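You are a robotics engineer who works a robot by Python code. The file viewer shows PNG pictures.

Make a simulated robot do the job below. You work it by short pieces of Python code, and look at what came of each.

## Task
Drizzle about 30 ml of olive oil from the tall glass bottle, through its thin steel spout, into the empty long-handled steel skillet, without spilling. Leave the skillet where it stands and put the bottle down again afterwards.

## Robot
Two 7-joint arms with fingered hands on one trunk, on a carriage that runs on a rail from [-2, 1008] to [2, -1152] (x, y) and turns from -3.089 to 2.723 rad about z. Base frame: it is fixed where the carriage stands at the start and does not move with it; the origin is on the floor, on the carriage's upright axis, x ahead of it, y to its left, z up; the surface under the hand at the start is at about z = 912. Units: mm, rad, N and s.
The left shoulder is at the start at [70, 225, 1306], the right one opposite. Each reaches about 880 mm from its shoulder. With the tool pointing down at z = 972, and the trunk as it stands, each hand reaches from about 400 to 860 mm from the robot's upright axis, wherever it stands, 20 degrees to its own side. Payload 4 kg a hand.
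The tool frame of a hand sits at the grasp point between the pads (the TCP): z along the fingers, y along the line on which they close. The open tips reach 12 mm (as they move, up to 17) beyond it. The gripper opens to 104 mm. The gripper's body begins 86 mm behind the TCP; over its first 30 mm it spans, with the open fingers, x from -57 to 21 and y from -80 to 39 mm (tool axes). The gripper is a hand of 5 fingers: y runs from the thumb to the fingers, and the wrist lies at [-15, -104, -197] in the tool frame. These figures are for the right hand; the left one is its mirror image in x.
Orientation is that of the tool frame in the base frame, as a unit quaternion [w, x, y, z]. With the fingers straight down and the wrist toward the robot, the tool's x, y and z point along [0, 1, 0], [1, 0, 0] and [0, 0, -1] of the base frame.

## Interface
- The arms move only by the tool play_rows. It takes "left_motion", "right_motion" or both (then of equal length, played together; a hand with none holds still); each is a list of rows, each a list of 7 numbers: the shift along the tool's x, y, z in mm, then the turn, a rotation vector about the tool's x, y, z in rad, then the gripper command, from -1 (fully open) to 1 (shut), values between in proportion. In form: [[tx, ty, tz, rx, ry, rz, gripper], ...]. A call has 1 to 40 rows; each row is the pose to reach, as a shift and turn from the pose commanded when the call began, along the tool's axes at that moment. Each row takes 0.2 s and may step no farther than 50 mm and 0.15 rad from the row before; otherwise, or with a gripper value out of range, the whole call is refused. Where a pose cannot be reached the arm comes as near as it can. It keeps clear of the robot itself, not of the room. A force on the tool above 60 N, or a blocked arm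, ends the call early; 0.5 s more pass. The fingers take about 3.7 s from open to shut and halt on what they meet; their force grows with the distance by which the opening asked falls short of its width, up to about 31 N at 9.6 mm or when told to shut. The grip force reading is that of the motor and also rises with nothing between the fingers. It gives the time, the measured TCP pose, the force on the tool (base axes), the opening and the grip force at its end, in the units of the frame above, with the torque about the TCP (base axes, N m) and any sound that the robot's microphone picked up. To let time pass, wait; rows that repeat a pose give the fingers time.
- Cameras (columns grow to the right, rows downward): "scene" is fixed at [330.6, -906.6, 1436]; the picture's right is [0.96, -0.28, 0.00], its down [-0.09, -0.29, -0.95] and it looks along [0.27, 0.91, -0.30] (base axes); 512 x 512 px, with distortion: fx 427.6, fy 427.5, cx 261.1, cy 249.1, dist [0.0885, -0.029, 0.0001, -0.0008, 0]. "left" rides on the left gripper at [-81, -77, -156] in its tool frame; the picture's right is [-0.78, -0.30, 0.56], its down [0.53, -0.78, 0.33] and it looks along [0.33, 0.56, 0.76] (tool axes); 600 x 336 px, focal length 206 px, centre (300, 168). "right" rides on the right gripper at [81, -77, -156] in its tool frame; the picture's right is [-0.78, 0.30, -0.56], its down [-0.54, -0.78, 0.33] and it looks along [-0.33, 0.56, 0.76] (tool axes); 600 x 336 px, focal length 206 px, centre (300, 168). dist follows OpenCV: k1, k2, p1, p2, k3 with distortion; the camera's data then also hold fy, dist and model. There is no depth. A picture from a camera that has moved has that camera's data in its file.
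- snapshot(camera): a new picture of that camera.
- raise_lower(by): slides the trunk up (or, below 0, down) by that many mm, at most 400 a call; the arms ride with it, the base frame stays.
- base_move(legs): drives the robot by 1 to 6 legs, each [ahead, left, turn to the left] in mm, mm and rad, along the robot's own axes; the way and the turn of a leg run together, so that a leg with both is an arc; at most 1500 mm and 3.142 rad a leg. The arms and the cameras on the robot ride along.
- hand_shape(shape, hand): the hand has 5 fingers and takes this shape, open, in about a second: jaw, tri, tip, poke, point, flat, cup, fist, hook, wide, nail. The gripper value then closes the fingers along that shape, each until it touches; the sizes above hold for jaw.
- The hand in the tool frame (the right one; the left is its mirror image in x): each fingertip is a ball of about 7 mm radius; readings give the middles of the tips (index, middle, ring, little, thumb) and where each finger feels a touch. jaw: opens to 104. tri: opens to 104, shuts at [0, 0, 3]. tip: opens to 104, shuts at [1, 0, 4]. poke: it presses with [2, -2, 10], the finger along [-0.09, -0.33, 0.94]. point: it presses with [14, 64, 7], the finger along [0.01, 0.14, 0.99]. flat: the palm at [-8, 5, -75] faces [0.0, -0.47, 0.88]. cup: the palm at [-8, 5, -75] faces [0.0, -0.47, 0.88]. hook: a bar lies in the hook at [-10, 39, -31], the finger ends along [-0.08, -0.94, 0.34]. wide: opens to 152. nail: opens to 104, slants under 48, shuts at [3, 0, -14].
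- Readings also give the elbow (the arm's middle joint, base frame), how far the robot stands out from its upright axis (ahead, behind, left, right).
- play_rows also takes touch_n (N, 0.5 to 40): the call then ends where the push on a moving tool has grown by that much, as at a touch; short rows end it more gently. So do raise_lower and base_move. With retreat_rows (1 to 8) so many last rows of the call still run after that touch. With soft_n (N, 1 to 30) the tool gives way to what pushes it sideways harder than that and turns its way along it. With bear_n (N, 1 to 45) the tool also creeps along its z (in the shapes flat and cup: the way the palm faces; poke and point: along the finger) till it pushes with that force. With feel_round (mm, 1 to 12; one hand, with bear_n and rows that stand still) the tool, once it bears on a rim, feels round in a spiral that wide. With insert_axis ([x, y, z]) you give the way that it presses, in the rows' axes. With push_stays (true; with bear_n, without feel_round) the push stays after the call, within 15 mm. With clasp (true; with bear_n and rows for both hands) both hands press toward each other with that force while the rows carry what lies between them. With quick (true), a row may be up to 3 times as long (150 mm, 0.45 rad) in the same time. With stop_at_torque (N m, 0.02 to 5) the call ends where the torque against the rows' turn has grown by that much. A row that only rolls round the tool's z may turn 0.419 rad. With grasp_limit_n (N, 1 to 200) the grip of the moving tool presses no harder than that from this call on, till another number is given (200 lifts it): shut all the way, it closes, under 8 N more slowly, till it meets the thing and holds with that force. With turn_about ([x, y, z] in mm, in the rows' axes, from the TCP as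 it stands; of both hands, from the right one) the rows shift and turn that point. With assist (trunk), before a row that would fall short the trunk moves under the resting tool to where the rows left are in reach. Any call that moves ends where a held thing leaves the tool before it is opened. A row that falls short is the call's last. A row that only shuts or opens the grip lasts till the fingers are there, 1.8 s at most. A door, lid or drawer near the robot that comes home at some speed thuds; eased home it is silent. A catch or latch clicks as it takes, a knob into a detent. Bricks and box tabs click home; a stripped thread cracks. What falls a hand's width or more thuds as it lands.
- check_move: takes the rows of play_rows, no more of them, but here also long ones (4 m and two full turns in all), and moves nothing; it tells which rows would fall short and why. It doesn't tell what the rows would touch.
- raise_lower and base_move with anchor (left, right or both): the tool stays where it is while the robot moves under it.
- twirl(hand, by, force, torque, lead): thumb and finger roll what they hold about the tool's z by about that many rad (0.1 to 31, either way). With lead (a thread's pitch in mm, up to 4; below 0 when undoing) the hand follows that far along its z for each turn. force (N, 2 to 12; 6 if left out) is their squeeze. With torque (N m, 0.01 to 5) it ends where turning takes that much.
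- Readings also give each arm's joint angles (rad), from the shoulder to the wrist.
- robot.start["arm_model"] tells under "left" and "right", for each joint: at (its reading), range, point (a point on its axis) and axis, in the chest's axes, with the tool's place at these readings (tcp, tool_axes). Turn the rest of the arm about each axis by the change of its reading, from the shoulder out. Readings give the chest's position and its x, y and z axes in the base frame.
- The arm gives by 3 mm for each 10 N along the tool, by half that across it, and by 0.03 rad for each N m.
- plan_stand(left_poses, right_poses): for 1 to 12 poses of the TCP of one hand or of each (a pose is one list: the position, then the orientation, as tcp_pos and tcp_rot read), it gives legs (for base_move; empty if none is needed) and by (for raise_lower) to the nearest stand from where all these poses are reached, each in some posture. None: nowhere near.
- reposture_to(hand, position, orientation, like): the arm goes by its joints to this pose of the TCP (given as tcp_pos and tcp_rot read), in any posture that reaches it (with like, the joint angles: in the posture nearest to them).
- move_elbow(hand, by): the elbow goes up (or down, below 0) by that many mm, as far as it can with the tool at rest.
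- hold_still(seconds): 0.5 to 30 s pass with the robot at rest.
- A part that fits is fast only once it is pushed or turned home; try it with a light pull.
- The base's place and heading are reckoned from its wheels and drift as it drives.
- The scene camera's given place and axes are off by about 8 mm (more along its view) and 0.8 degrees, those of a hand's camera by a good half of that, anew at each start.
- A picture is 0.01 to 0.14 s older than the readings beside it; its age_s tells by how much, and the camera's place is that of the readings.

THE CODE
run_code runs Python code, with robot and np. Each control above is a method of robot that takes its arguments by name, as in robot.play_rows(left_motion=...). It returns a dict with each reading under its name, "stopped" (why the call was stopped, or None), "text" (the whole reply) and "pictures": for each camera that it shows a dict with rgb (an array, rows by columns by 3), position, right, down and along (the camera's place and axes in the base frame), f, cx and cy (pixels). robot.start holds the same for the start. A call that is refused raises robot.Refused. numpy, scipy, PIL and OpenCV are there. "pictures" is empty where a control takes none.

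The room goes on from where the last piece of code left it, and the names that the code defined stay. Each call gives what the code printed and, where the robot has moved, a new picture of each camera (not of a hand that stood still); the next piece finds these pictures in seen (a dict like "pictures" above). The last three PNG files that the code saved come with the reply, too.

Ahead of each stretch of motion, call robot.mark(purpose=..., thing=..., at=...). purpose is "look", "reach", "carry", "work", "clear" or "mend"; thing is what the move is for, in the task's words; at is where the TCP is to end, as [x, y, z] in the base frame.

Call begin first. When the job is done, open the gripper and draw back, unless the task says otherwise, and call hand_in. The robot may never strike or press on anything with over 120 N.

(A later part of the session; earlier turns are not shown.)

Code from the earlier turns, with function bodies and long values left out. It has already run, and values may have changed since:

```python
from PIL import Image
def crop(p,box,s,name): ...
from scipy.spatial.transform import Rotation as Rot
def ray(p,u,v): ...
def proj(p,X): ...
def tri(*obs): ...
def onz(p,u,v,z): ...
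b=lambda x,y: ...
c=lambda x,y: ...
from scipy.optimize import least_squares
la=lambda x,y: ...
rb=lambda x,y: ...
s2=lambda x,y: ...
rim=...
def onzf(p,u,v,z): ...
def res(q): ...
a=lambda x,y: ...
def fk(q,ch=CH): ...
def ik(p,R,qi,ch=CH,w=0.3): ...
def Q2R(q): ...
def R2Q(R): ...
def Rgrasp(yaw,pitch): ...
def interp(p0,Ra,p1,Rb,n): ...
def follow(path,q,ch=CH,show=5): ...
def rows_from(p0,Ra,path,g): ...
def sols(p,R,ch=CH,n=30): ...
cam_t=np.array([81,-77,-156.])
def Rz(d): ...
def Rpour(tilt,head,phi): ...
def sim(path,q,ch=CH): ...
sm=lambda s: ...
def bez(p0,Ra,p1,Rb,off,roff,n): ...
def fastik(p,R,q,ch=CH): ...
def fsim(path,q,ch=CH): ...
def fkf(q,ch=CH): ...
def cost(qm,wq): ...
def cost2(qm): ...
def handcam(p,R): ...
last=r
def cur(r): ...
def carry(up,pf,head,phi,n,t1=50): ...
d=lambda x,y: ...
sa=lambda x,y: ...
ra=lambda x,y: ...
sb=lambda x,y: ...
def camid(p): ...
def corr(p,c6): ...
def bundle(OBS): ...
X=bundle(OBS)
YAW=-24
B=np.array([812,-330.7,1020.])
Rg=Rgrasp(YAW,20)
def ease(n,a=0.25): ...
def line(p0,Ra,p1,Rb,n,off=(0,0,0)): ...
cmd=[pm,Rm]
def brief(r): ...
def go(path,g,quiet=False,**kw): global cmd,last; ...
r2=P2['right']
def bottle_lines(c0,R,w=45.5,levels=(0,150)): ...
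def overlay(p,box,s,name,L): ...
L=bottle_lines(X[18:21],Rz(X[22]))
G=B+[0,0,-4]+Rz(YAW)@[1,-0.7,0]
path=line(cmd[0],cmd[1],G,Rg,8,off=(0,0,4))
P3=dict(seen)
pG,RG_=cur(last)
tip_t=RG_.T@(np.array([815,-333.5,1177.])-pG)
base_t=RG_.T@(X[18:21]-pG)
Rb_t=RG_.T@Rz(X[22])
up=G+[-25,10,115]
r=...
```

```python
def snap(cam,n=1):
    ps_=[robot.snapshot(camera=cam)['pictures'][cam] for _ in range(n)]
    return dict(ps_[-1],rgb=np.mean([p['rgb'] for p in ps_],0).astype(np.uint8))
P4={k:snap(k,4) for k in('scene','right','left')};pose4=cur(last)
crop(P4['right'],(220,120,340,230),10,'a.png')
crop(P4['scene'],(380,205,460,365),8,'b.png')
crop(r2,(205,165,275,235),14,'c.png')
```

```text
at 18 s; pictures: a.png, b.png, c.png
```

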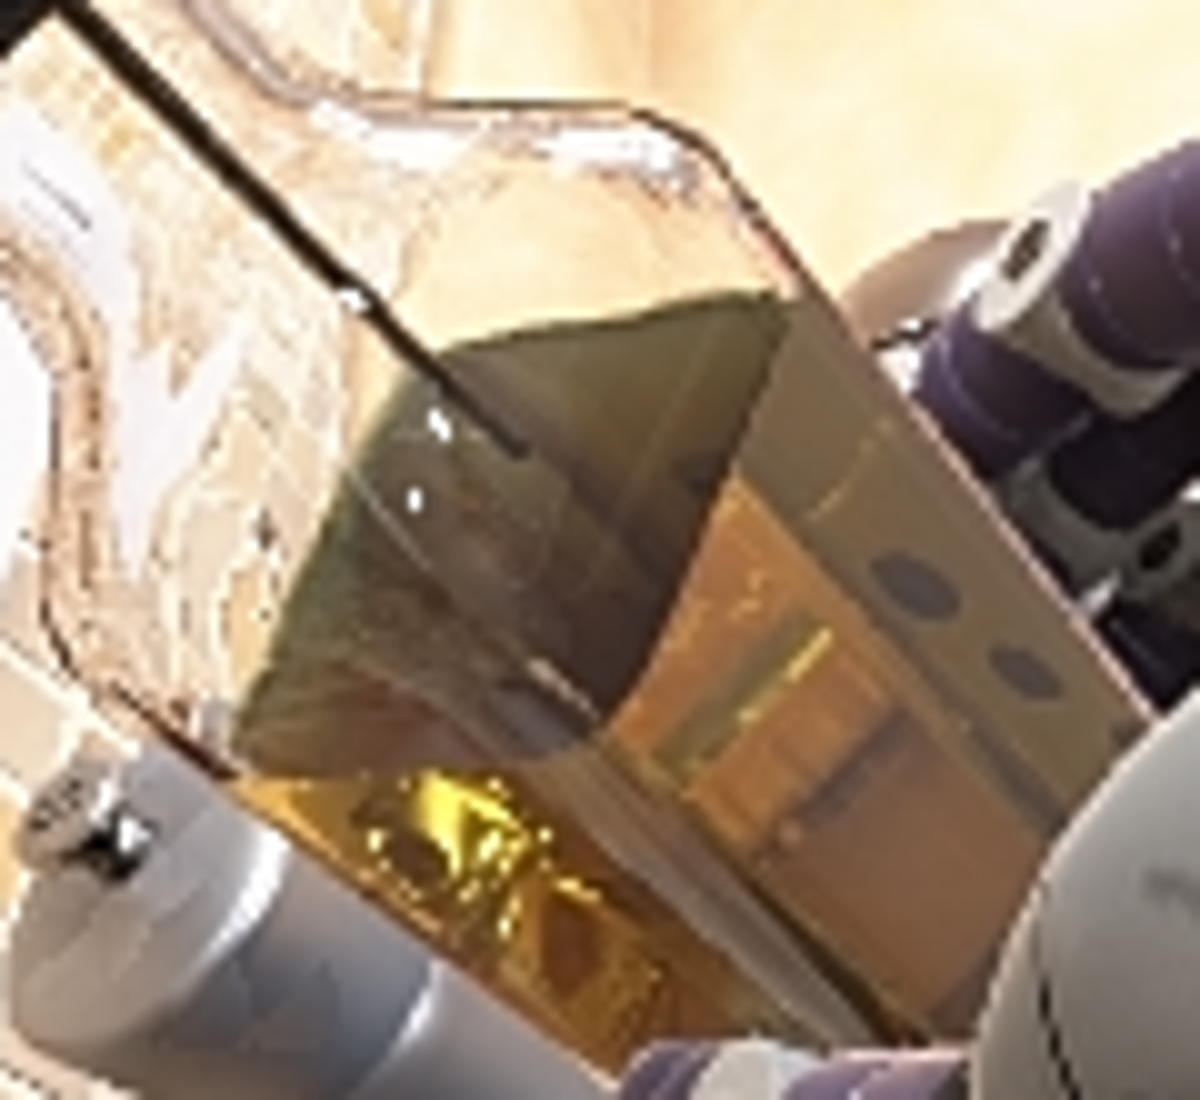

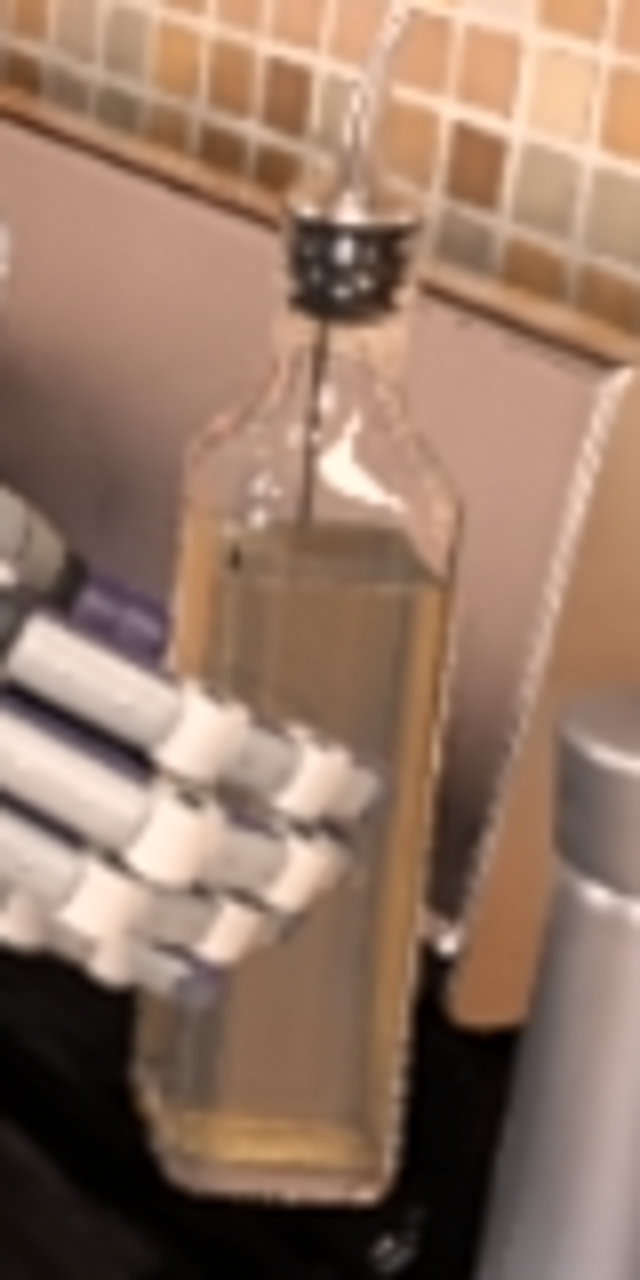

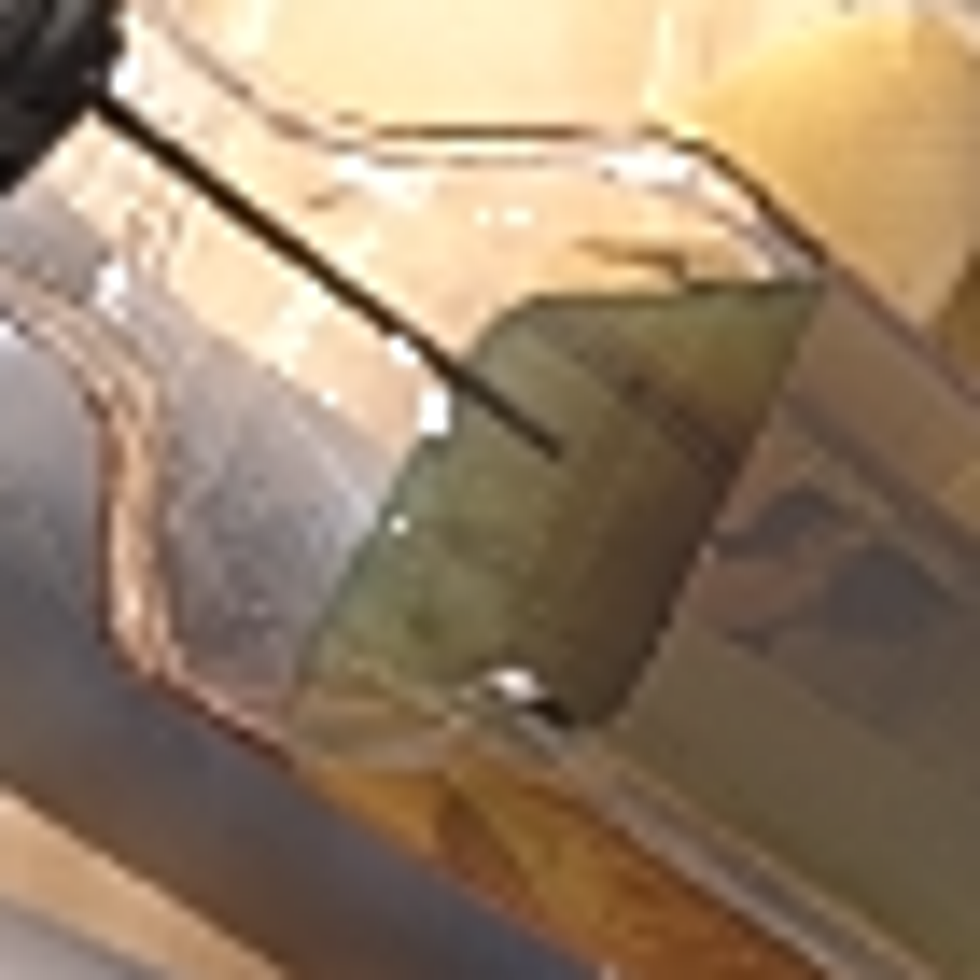

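```python
def bframe(pose):
    p,R=pose;return p+R@base_t,R@Rb_t
def outline(p,pose,pts,h):
    c0,Rb=pose;z=(c0+Rb@[0,0,h])[2]
    return np.array([Rb.T@(onzf(p,u,v,z)-c0) for u,v in pts])
o4=[(220+x/10-.5,120+y/10-.5) for x,y in [(795,300),(740,290),(600,320),(450,350),(400,385),(320,540),(232,740),(260,778),(500,770),(600,735),(660,640),(740,460)]]
o2=[(205+x/14-.5,165+y/14-.5) for x,y in [(822,285),(680,290),(530,298),(490,325),(400,490),(300,680),(290,745),(400,765),(590,730),(640,675),(740,480)]]
def area(P): return abs(np.sum(P[:,0]*np.roll(P[:,1],1)-P[:,1]*np.roll(P[:,0],1)))/2
for h in (141,143,145,147):
    A_=outline(corr(P4['right'],X[12:18]),bframe(pose4),o4,h);B_=outline(corr(r2,X[12:18]),(X[18:21],Rz(X[22])),o2,h)
    print(h,area(A_).round(),A_.min(0)[:2],A_.max(0)[:2],'|',area(B_).round(),B_.min(0)[:2],B_.max(0)[:2])
    if h==143:print(A_[:,:2].T,B_[:,:2].T)
rimc=[(corr(p,X[6*camid(p):6*camid(p)+6]),u,v) for p,u,v in rim]
rr=least_squares(lambda q:[np.linalg.norm(onzf(*o,q[2])[:2]-q[:2])-q[3] for o in rimc],[463,-44,1010,128]);print(rr.x,rr.fun.round(1))
q=np.array(last['right_joint angles'])
for head,phi in ((105,0),(115,5),(120,10)):
    tipP=np.r_[rr.x[:2],1075]-Rz(head)@[25,0,0]
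    Rf=Rpour(108,head,phi);pf=tipP-Rf@tip_t
    path=carry(up,pf,head,phi,20,45)+[(pf,Rpour(t,head,phi)) for t in np.linspace(52,125,10)]
    print(head,phi,pf,robot.check_move(right_motion=rows_from(*cmd,path,1))['text'][:120])
    Q,e,m=fsim(path,q);print(e,m,Q[-1])
    for t in (45,84,108,125):
        R=Rpour(t,head,phi);print('   ',t,'tip',(pf+R@tip_t).round(),'base',(pf+R@base_t).round(),'cam',(pf+R@cam_t).round(),'wr',(pf+R@[-15,-104,-197]).round())
```

```text
141 2037.0 [-19.93 -24.01] [27.75 22.44] | 1946.0 [-16.11 -25.1 ] [29.8  21.06]
143 1940.0 [-22.19 -21.52] [24.35 23.82] | 1885.0 [-18.91 -23.46] [26.29 21.98]
[[-20.98 -14.41   0.94  19.66  24.35  23.65  20.83  14.66 -11.61 -19.79 -21.69 -22.19]
 [-17.88 -20.55 -20.85 -21.52 -18.29  -0.62  19.62  23.37  23.82  21.46  13.94  -1.79]] [[-17.42   1.03  22.39  26.29  26.04  25.25  21.59   5.44 -15.51 -18.2  -18.91]
 [-21.54 -22.57 -23.46 -20.82  -3.51  14.9   20.75  21.98  18.43  13.85  -3.03]]
145 1846.0 [-24.45 -19.04] [20.95 25.19] | 1826.0 [-21.7  -21.82] [22.78 22.9 ]
147 1755.0 [-26.71 -16.56] [17.55 26.56] | 1767.0 [-24.49 -20.18] [19.27 23.82]
[ 458.05  -51.88 1012.9   127.19] [-1.8  0.4 -1.7 -2.   1.3  4.1  1.5 -2.1  1.6  1.   0.6 -1.6 -3.1 -5.3 -0.6  1.8 -0.   2.9 -0.1  3. ]
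105 0 [ 502.61 -223.75 1127.84] every row is in reach
right fingertips at the last pose, as now bent (base frame): [[528.0, -217.0, 1121.0], [531.0, -22
0.08128912846386843 [0.75 0.79 0.2  0.24 0.31 0.38 0.47] [ 2.14  0.39 -2.37  2.25 -2.27  1.63 -1.84]
    45 tip [ 474. -111. 1240.] base [ 519. -291. 1057.] cam [ 426. -236. 1303.] wr [ 427. -344. 1300.]
    84 tip [ 462.  -68. 1142.] base [ 527. -319. 1117.] cam [ 398. -131. 1260.] wr [ 394. -219. 1323.]
    108 tip [ 465.  -76. 1075.] base [ 526. -315. 1158.] cam [ 387.  -89. 1201.] wr [ 374. -145. 1292.]
    125 tip [ 470.  -97. 1033.] base [ 523. -303. 1184.] cam [ 383.  -75. 1151.] wr [ 363. -103. 1253.]
115 5 [ 531.56 -213.55 1127.71] every row is in reach
right fingertips at the last pose, as now bent (base frame): [[555.0, -201.0, 1123.0], [560.0, -21
0.07893919736319956 [0.73 0.79 0.14 0.23 0.3  0.45 0.18] [ 2.14  0.47 -2.42  2.28 -2.56  1.5  -1.9 ]
    45 tip [ 484. -107. 1240.] base [ 560. -277. 1057.] cam [ 447. -239. 1298.] wr [ 461. -346. 1293.]
    84 tip [ 465.  -67. 1142.] base [ 572. -303. 1116.] cam [ 403. -144. 1252.] wr [ 408. -233. 1313.]
    108 tip [ 469.  -75. 1075.] base [ 570. -300. 1157.] cam [ 386. -107. 1194.] wr [ 378. -168. 1283.]
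    125 tip [ 478.  -95. 1033.] base [ 565. -288. 1184.] cam [ 381.  -96. 1145.] wr [ 360. -131. 1245.]
120 10 [ 545.18 -206.7  1127.56] every row is in reach
right fingertips at the last pose, as now bent (base frame): [[567.0, -191.0, 1124.0], [572.0, -19
0.22044836666560305 [0.66 0.78 0.07 0.21 0.09 0.45 0.05] [ 2.13  0.53 -2.47  2.31 -2.77  1.42 -1.9 ]
    45 tip [ 489. -105. 1240.] base [ 579. -267. 1057.] cam [ 453. -239. 1292.] wr [ 469. -345. 1285.]
    84 tip [ 466.  -66. 1142.] base [ 593. -293. 1116.] cam [ 403. -153. 1244.] wr [ 410. -244. 1302.]
    108 tip [ 471.  -74. 1075.] base [ 591. -289. 1157.] cam [ 384. -121. 1186.] wr [ 376. -185. 1272.]
    125 tip [ 482.  -93. 1033.] base [ 585. -278. 1184.] cam [ 379. -112. 1138.] wr [ 357. -153. 1236.]
at 18 s; pictures: scene
```

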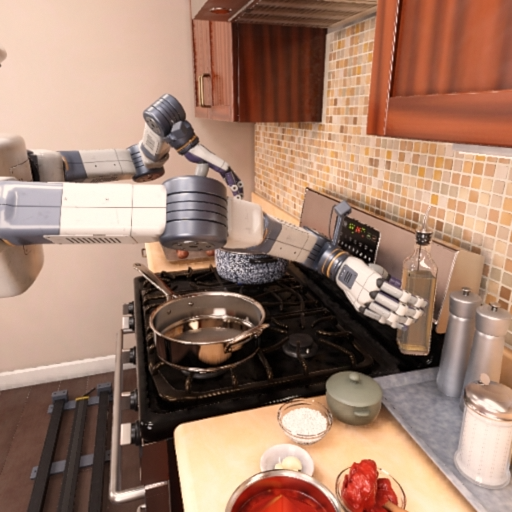

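```python
HEAD=105;SK=rr.x.copy()
tipP=np.r_[SK[:2]+[2,2],1055]-Rz(HEAD)@[38,0,0]
pf=tipP-Rpour(108,HEAD,0)@tip_t;print(pf)
def carry_pose(s): return (up+(pf-up)*s+[0,0,35*np.sin(np.pi*s)],Rpour(45*sm(s*1.6),YAW+(HEAD-YAW)*s,0))
path=[carry_pose(s) for s in ease(26)]
print(max(np.linalg.norm(Rot.from_matrix(a_[1].T@b_[1]).as_rotvec()) for a_,b_ in zip(path[:-1],path[1:])))
ck=robot.check_move(right_motion=rows_from(*cmd,path+[(pf,Rpour(t,HEAD,0)) for t in np.linspace(52,120,10)],1))['text'];print(ck[:100])
assert ck.startswith('every row')
robot.mark(purpose="carry",thing="tall glass bottle of olive oil, to the skillet",at=[float(v) for v in pf.round()])
r=go(path,1)
r=robot.hold_still(seconds=20);last=r;W0=r['right_mean force'];print(W0,r['left_mean force'])
P5={k:snap(k,3) for k in('scene','right','left')};pose5=cur(last)
crop(P5['right'],(200,100,360,260),7,'a.png')
crop(P5['left'],(0,0,600,336),2,'b.png')
crop(P5['scene'],(100,150,350,400),4,'c.png')
```

```text
[ 507.98 -234.31 1107.84]
0.13756363106763092
every row is in reach
right fingertips at the last pose, as now bent (base frame): [[533.0, -227.0, 
stopped: None
time_s: 23.6
right_tcp_pos: [508.3, -233.9, 1109.0]
right_tcp_rot: [-0.174, 0.596, 0.773, 0.133]
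right_wrist_force: [0.2, 0.3, -5.5]
right_wrist_torque: [0.05, 0.01, 0.0]
right_gripper_width: 34.8
right_finger_force: 31.3
right_shape: jaw
right_fingertips: [[5.5, 25.7, 3.8], [-11.5, 27.0, 3.7], [-28.0, 27.3, 1.1], [-42.7, 39.7, -11.8], [0.6, -31.3, 3.4]]
right_touch: [[5.6, 22.0, 4.7], [-11.1, 21.8, 4.3], [-27.5, 22.5, 1.0], -, [0.4, -27.3, 3.1]]
right_joint angles: [1.981, 1.274, -2.126, 2.019, -1.459, 0.613, -2.585]
right_elbow: [178.6, -543.0, 1341.1]
right joints allow a turn about the tool's z of: [5.934, -0.175]
robot x, y, heading: [-0.5, 0.5, 0.002]
chest position: [-0.3, 0.6, 1305.4]
err [0.32 0.41 1.16] [0.004, 0.003, -0.004]
[0.0, -0.03, -5.2] [0.01, -0.02, -0.02]
at 44 s; pictures: scene, right, a.png, b.png, c.png
```

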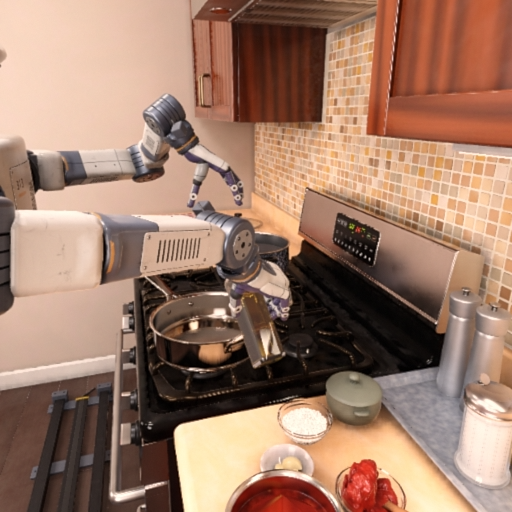

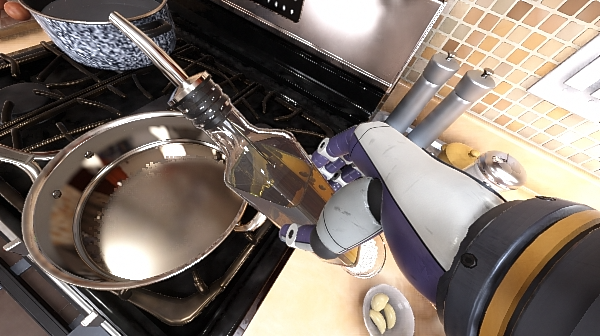

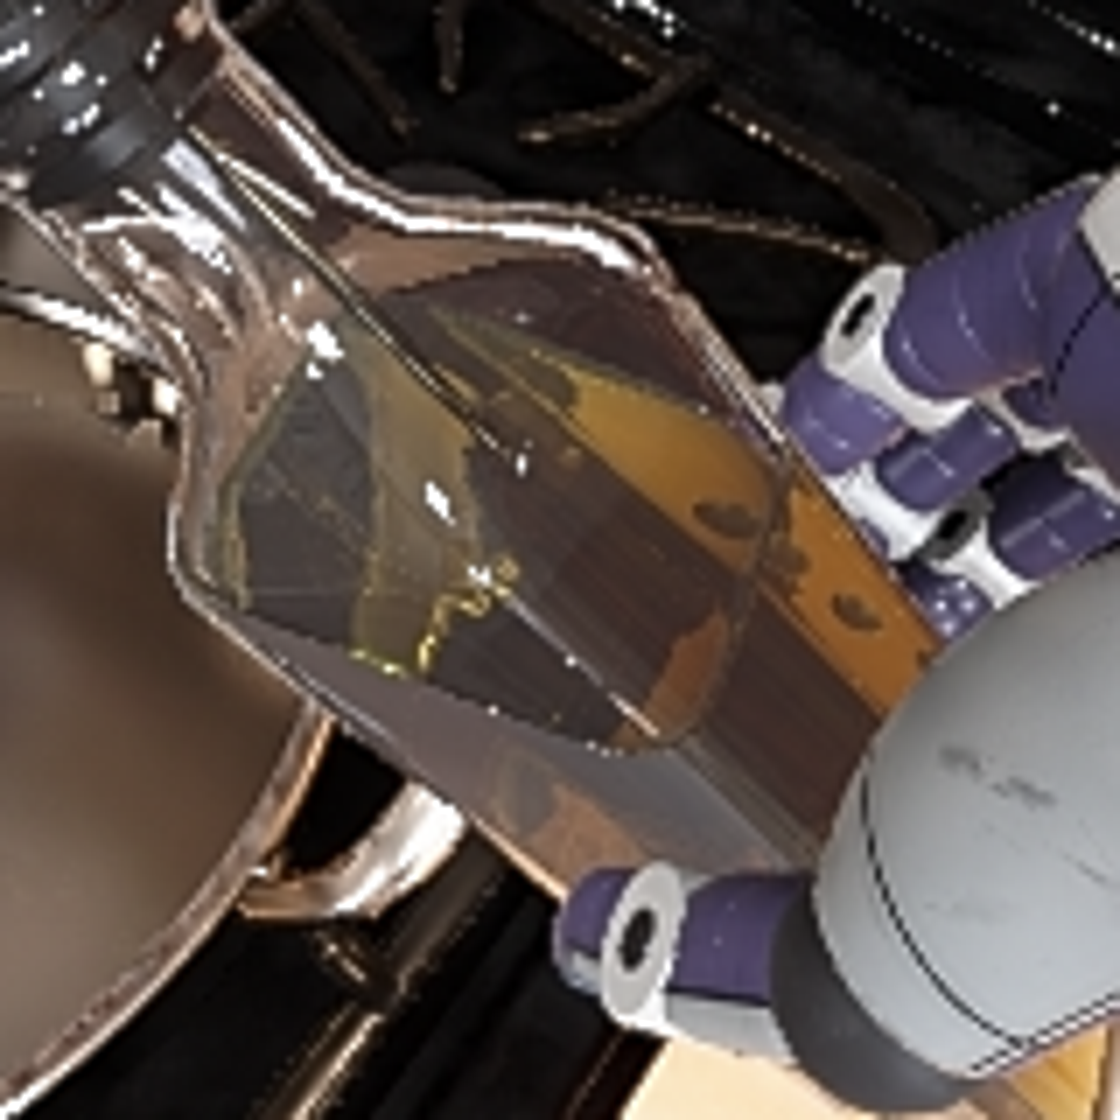

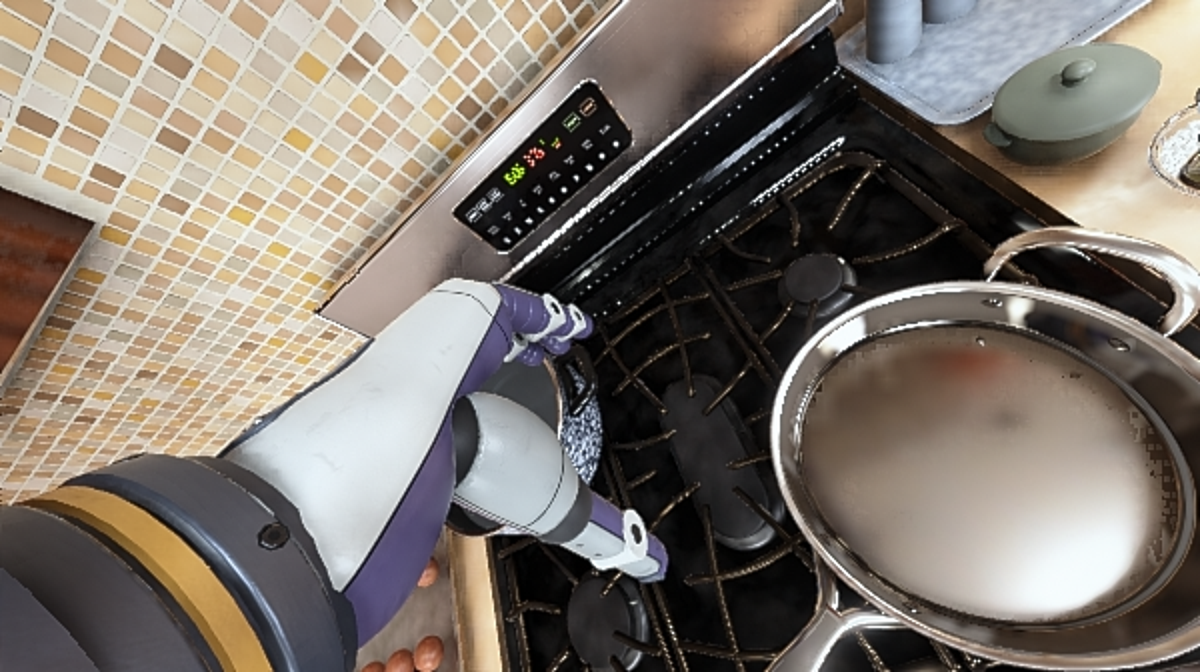

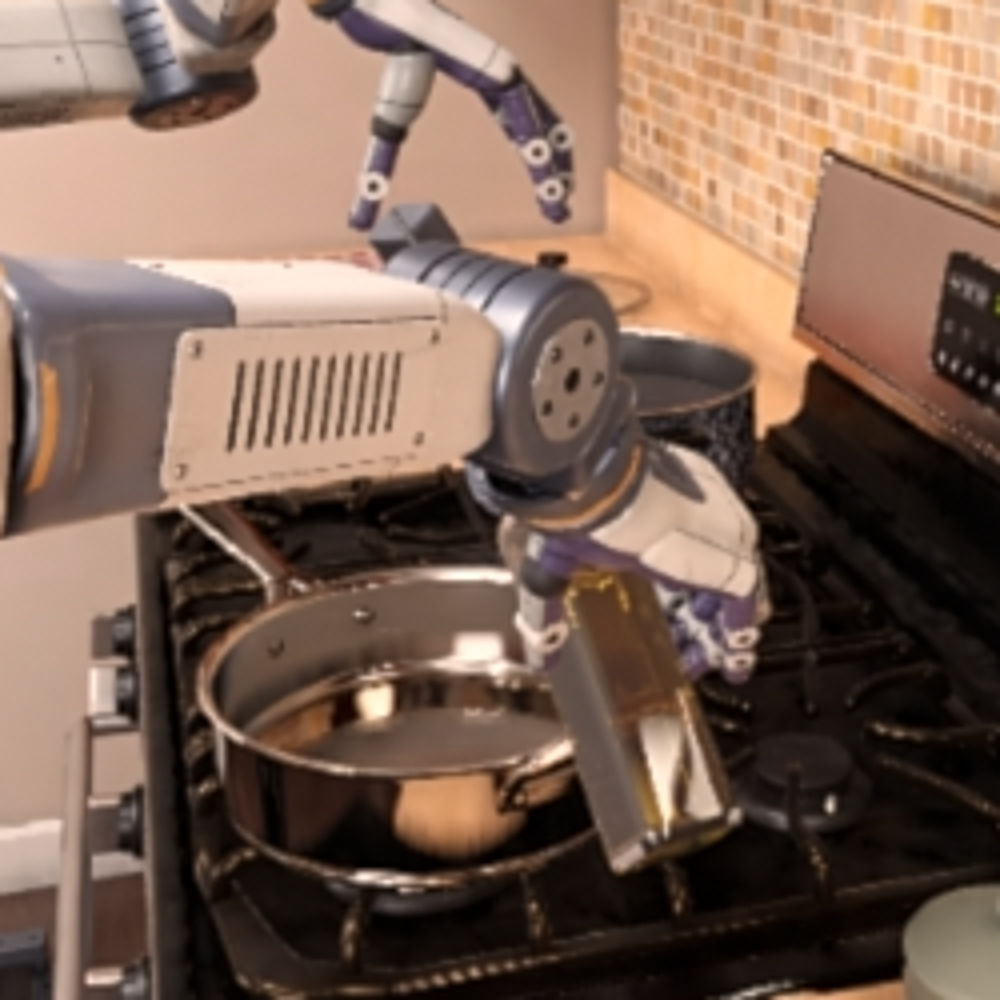

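```python
def surf_lines(c0,Rb,h,w=43.5):
    n=Rb.T@[0,0,1];P=[]
    for sx,sy in((-1,1),(-1,-1),(1,-1),(1,1)):
        x,y=sx*w/2,sy*w/2;P.append(c0+Rb@[x,y,h-(n[0]*x+n[1]*y)/n[2]])
    return [(P[i],P[(i+1)%4]) for i in range(4)]
def circ(c0,r_,z,n=40):
    P=[np.r_[c0[0]+r_*np.cos(t),c0[1]+r_*np.sin(t),z] for t in np.linspace(0,2*np.pi,n+1)];return list(zip(P[:-1],P[1:]))
c0,Rb=bframe(pose5)
overlay(corr(P5['right'],X[12:18]),(0,0,420,320),3,'a.png',bottle_lines(c0,Rb,levels=(0,))+surf_lines(c0,Rb,145)+circ(SK,SK[3],SK[2]))
ims_=[Image.fromarray(P['right']['rgb']).crop((95,0,385,280)).resize((725,700),Image.BICUBIC) for P in (P3,P5)]
im=Image.new('RGB',(1450,700));im.paste(ims_[0],(0,0));im.paste(ims_[1],(725,0));im.save('b.png')
Image.blend(ims_[0],ims_[1],.5).resize((1160,1120),Image.BICUBIC).save('c.png')
print(brief(last))
```

```text
time_s: 43.6
right_tcp_pos: [508.4, -233.9, 1109.1]
right_tcp_rot: [-0.173, 0.596, 0.773, 0.134]
right_wrist_force: [0.0, 0.1, -4.7]
right_mean force: [0.0, -0.03, -5.2]
right_wrist_torque: [0.05, 0.0, -0.01]
right_gripper_width: 35.2
right_finger_force: 31.1
right_shape: jaw
right_fingertips: [[5.5, 25.7, 3.8], [-11.5, 27.0, 3.7], [-26.5, 26.1, 0.2], [-42.7, 39.7, -11.8], [1.0, -31.0, 3.8]]
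right_touch: [[5.4, 22.1, 3.6], [-11.0, 21.7, 3.5], [-27.1, 22.6, 0.0], -, [-0.4, -27.9, 3.0]]
right_joint angles: [1.981, 1.272, -2.126, 2.019, -1.459, 0.613, -2.581]
right_elbow: [178.6, -543.0, 1341.1]
robot x, y, heading: [-0.5, 0.5, 0.002]
chest position: [-0.3, 0.6, 1305.4]
at 44 s; pictures: a.png, b.png, c.png
```

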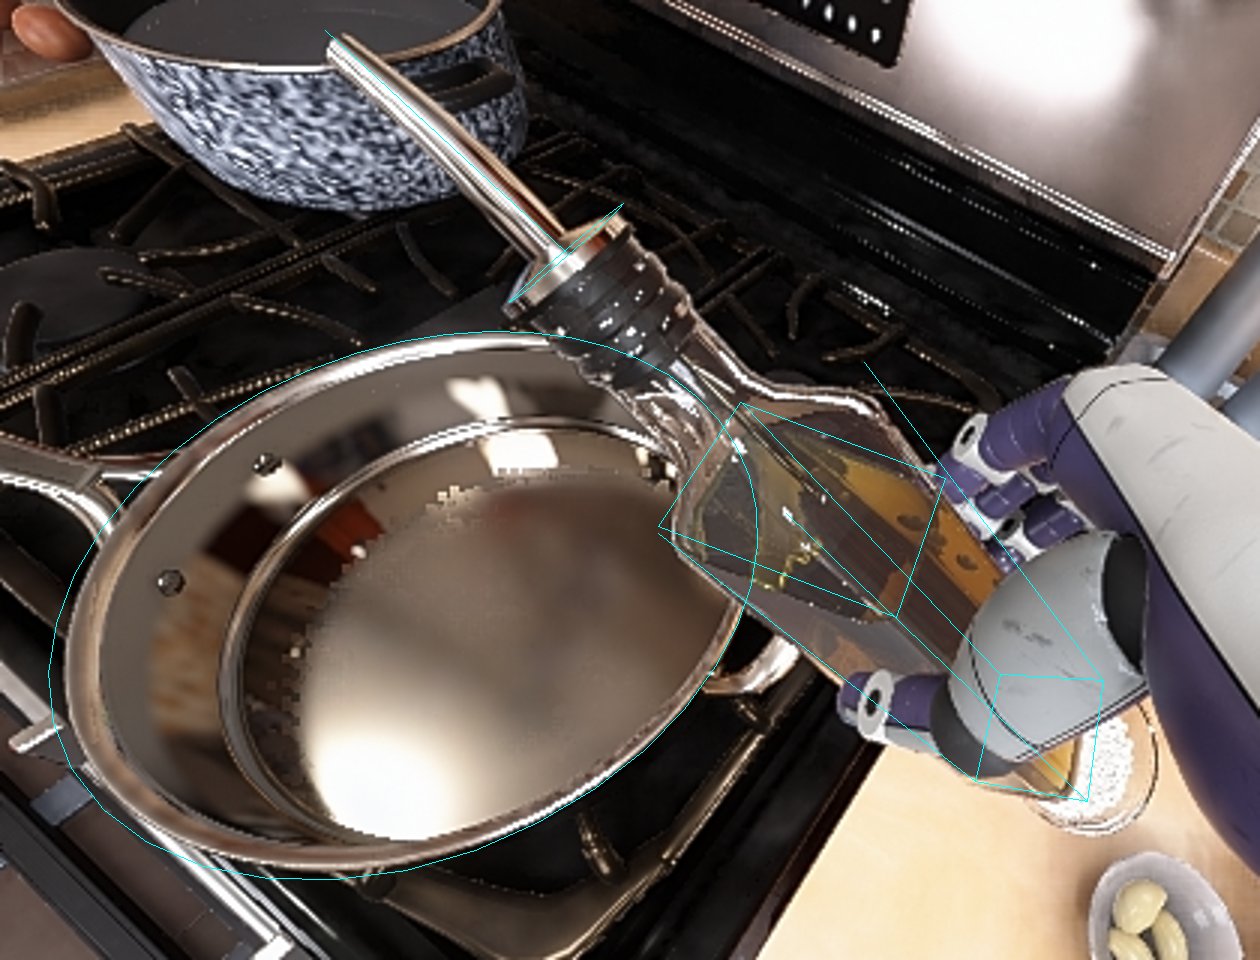

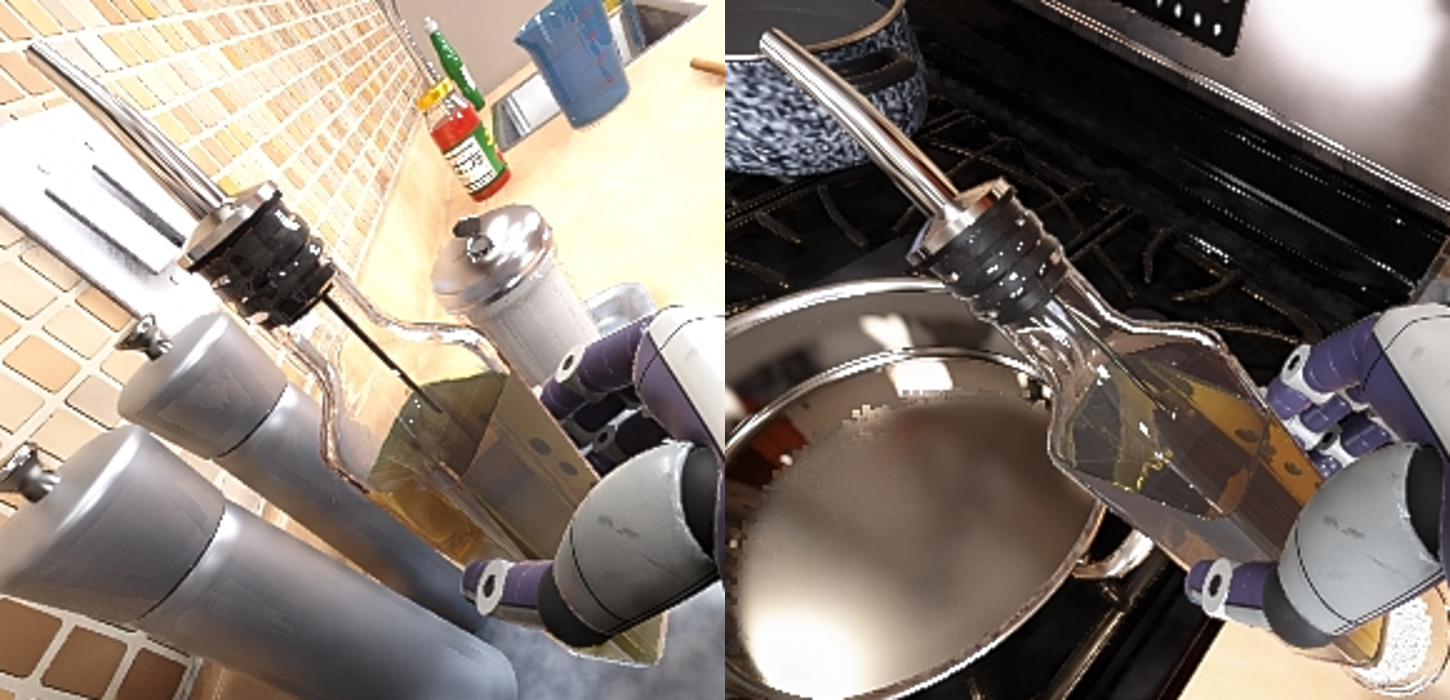

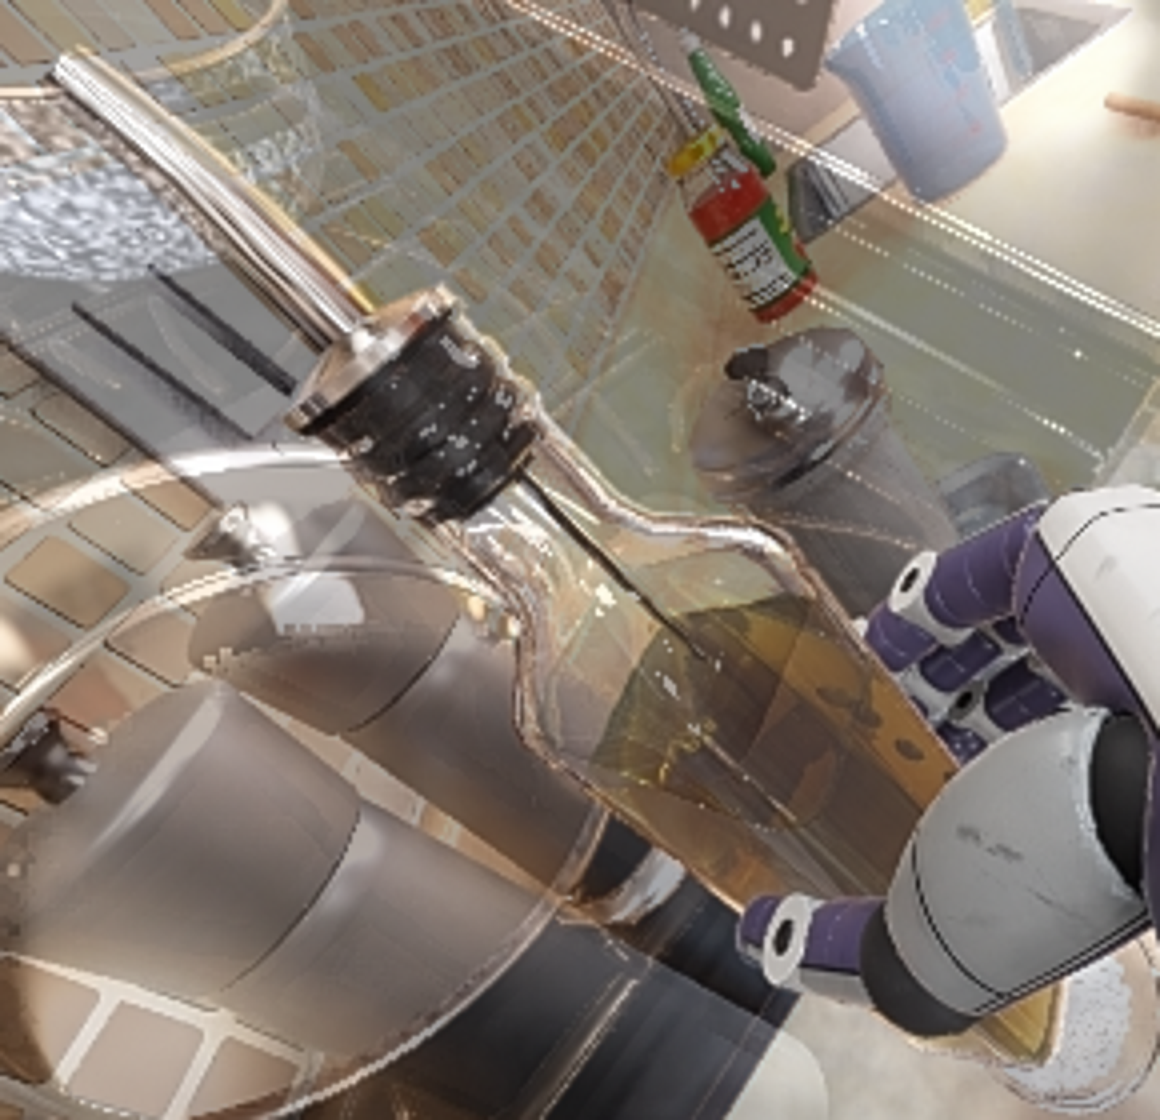

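```python
def tilt_path(t0,t1,n): return [(pf,Rpour(t0+(t1-t0)*s,HEAD,0)) for s in ease(n,0.2)]
robot.mark(purpose="work",thing="drizzle olive oil through the spout into the skillet",at=[float(v) for v in pf.round()])
upP=tilt_path(45,105,9);dnP=tilt_path(105,45,9)
ra_=go(upP,1,quiet=True);t0=ra_['time_s']
sA=snap('right')
rb_=robot.hold_still(seconds=0.5);t1=rb_['time_s'];sL=sB=None
if t1-t0<1.1:
    sL=snap('left');sB=snap('right')
rc_=go(dnP,1,quiet=True);t2=rc_['time_s']
print(t0,t1,t2);print(brief(rb_));print(brief(rc_))
poseA=cur(rb_)
crop(sA,(0,0,420,320),3,'a.png')
if sL: crop(sL,(330,0,600,336),3,'b.png');crop(sB,(0,0,420,320),3,'c.png')
```

```text
45.8 46.6 49.5
time_s: 46.6
right_tcp_pos: [507.7, -232.3, 1109.4]
right_tcp_rot: [0.238, 0.58, 0.757, -0.185]
right_wrist_force: [-0.5, 0.4, -4.8]
right_mean force: [-0.05, -0.27, -5.35]
right_wrist_torque: [0.01, -0.03, 0.02]
right_gripper_width: 35.2
right_finger_force: 30.4
right_shape: jaw
right_fingertips: [[5.5, 25.7, 3.8], [-10.1, 26.1, 4.3], [-28.3, 26.5, 0.4], [-42.7, 39.7, -11.8], [0.7, -31.1, 2.8]]
right_touch: [[5.6, 22.0, 4.5], [-9.7, 21.8, 3.8], [-27.1, 21.1, 0.4], -, [0.7, -26.4, 2.9]]
right_joint angles: [2.051, 0.744, -2.213, 2.262, -2.327, 1.424, -1.965]
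right_elbow: [307.7, -441.2, 1417.2]
robot x, y, heading: [-0.5, 0.5, 0.002]
chest position: [0.2, 0.3, 1306.1]
time_s: 49.5
right_tcp_pos: [507.1, -234.6, 1107.8]
right_tcp_rot: [-0.171, 0.595, 0.774, 0.133]
right_wrist_force: [0.1, -0.4, -5.5]
right_wrist_torque: [0.07, -0.01, 0.02]
right_gripper_width: 34.8
right_finger_force: 31.0
right_shape: jaw
right_fingertips: [[5.5, 25.7, 3.8], [-10.2, 27.6, 3.8], [-27.2, 27.2, -0.2], [-42.7, 39.7, -11.8], [-1.0, -30.8, 2.8]]
right_touch: [[5.9, 21.8, 4.3], [-9.6, 22.4, 4.3], [-27.3, 22.7, -0.1], -, [-0.7, -27.1, 3.4]]
right_joint angles: [1.923, 1.279, -2.063, 2.021, -1.48, 0.632, -2.576]
right_elbow: [182.5, -548.9, 1337.8]
right joints allow a turn about the tool's z of: [5.934, -0.175]
robot x, y, heading: [-0.5, 0.5, 0.002]
chest position: [0.4, 0.3, 1306.1]
at 49 s; pictures: scene, a.png, b.png, c.png
```

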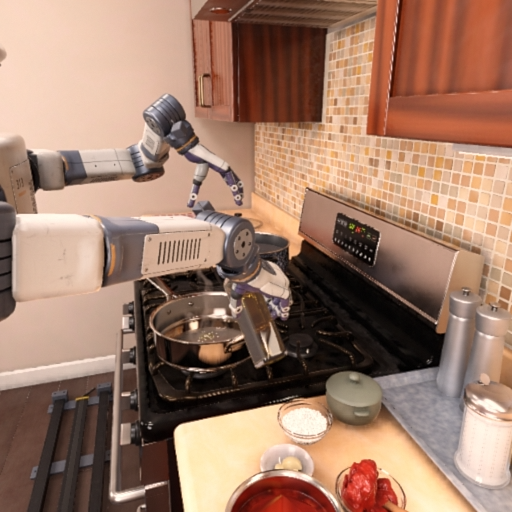

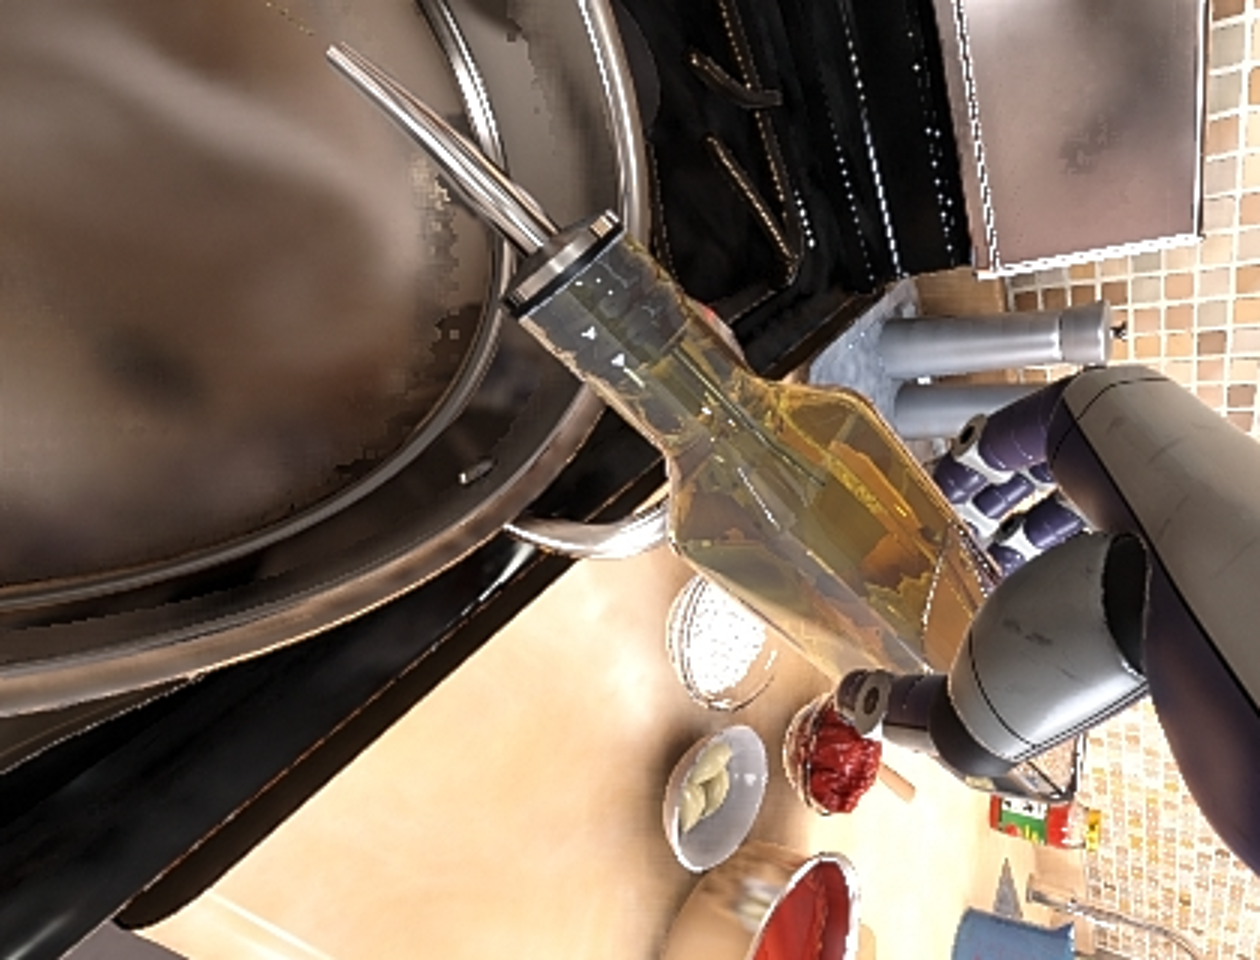

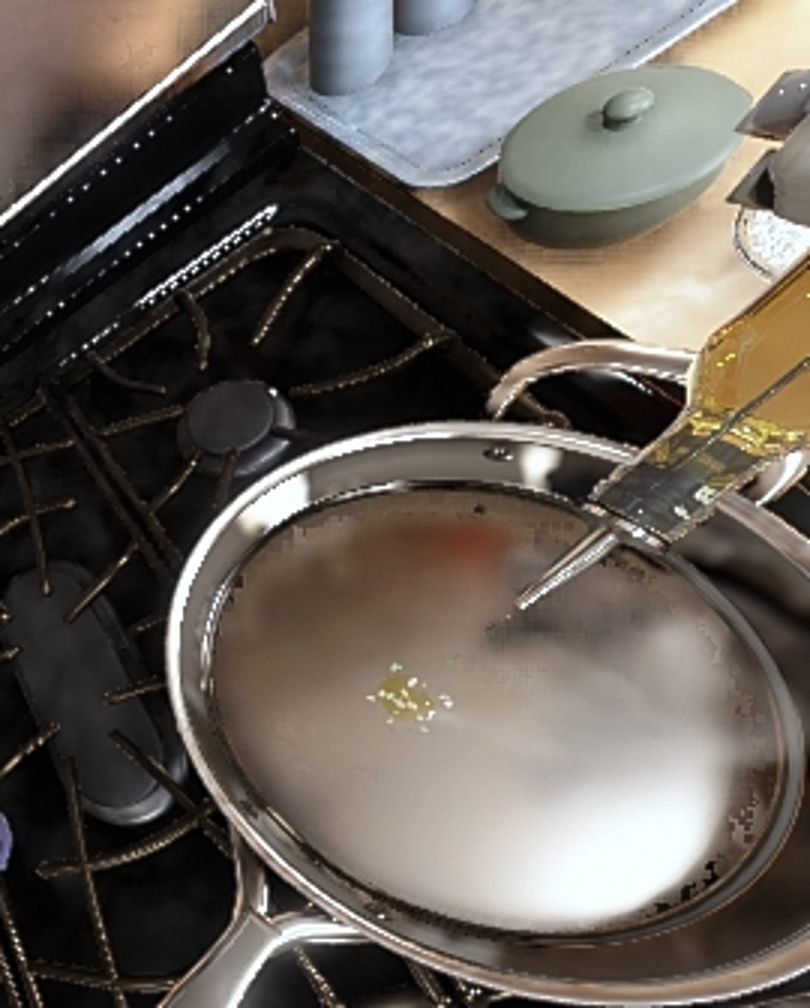

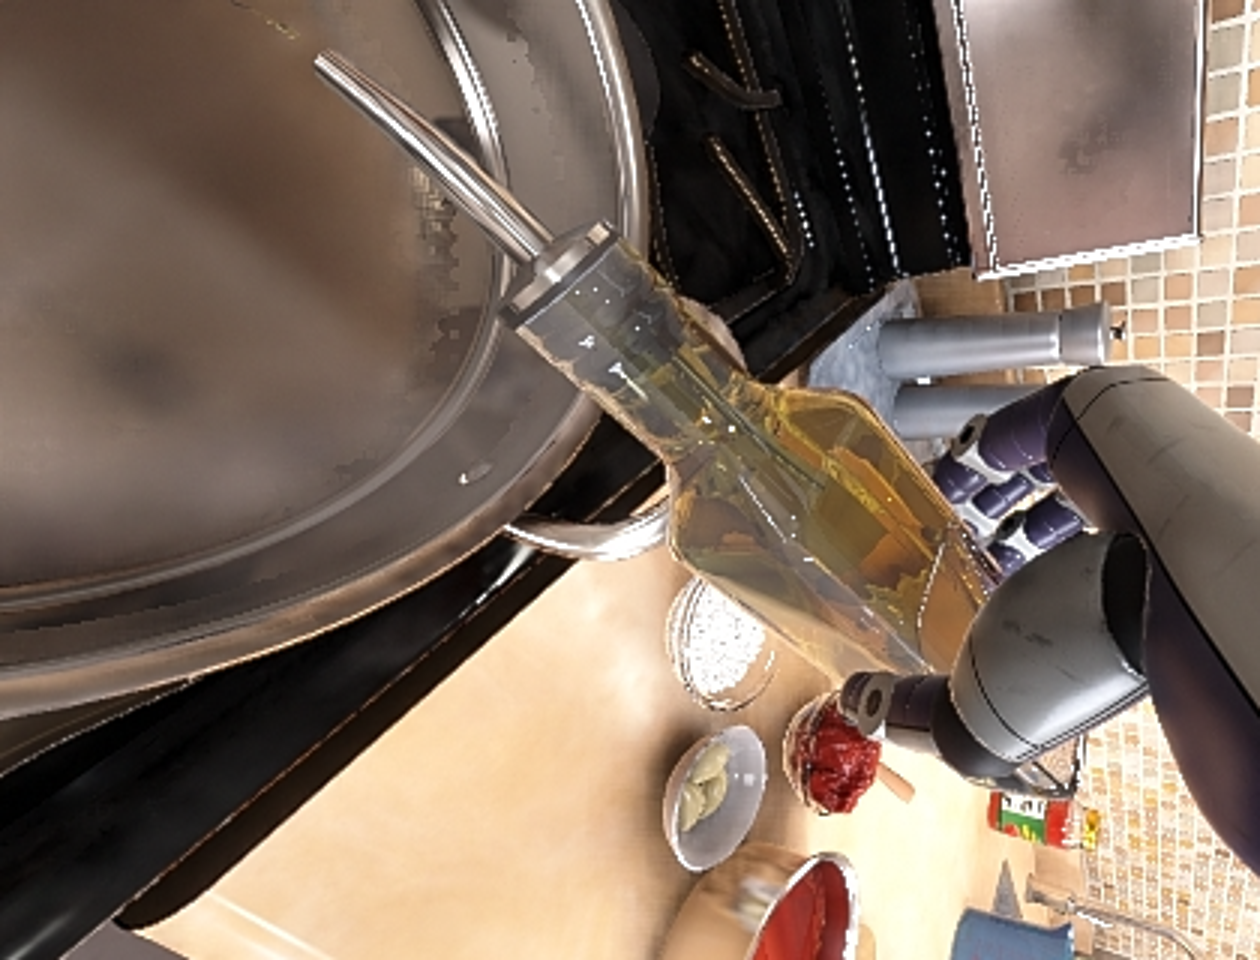

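```python
P6={k:snap(k,3) for k in('scene','right','left')};pose6=cur(last)
crop(P6['right'],(200,100,360,260),7,'a.png')
crop(P6['left'],(380,130,600,336),5,'b.png')
crop(P6['right'],(0,0,420,320),3,'c.png')
```

```text
at 49 s; pictures: a.png, b.png, c.png
```

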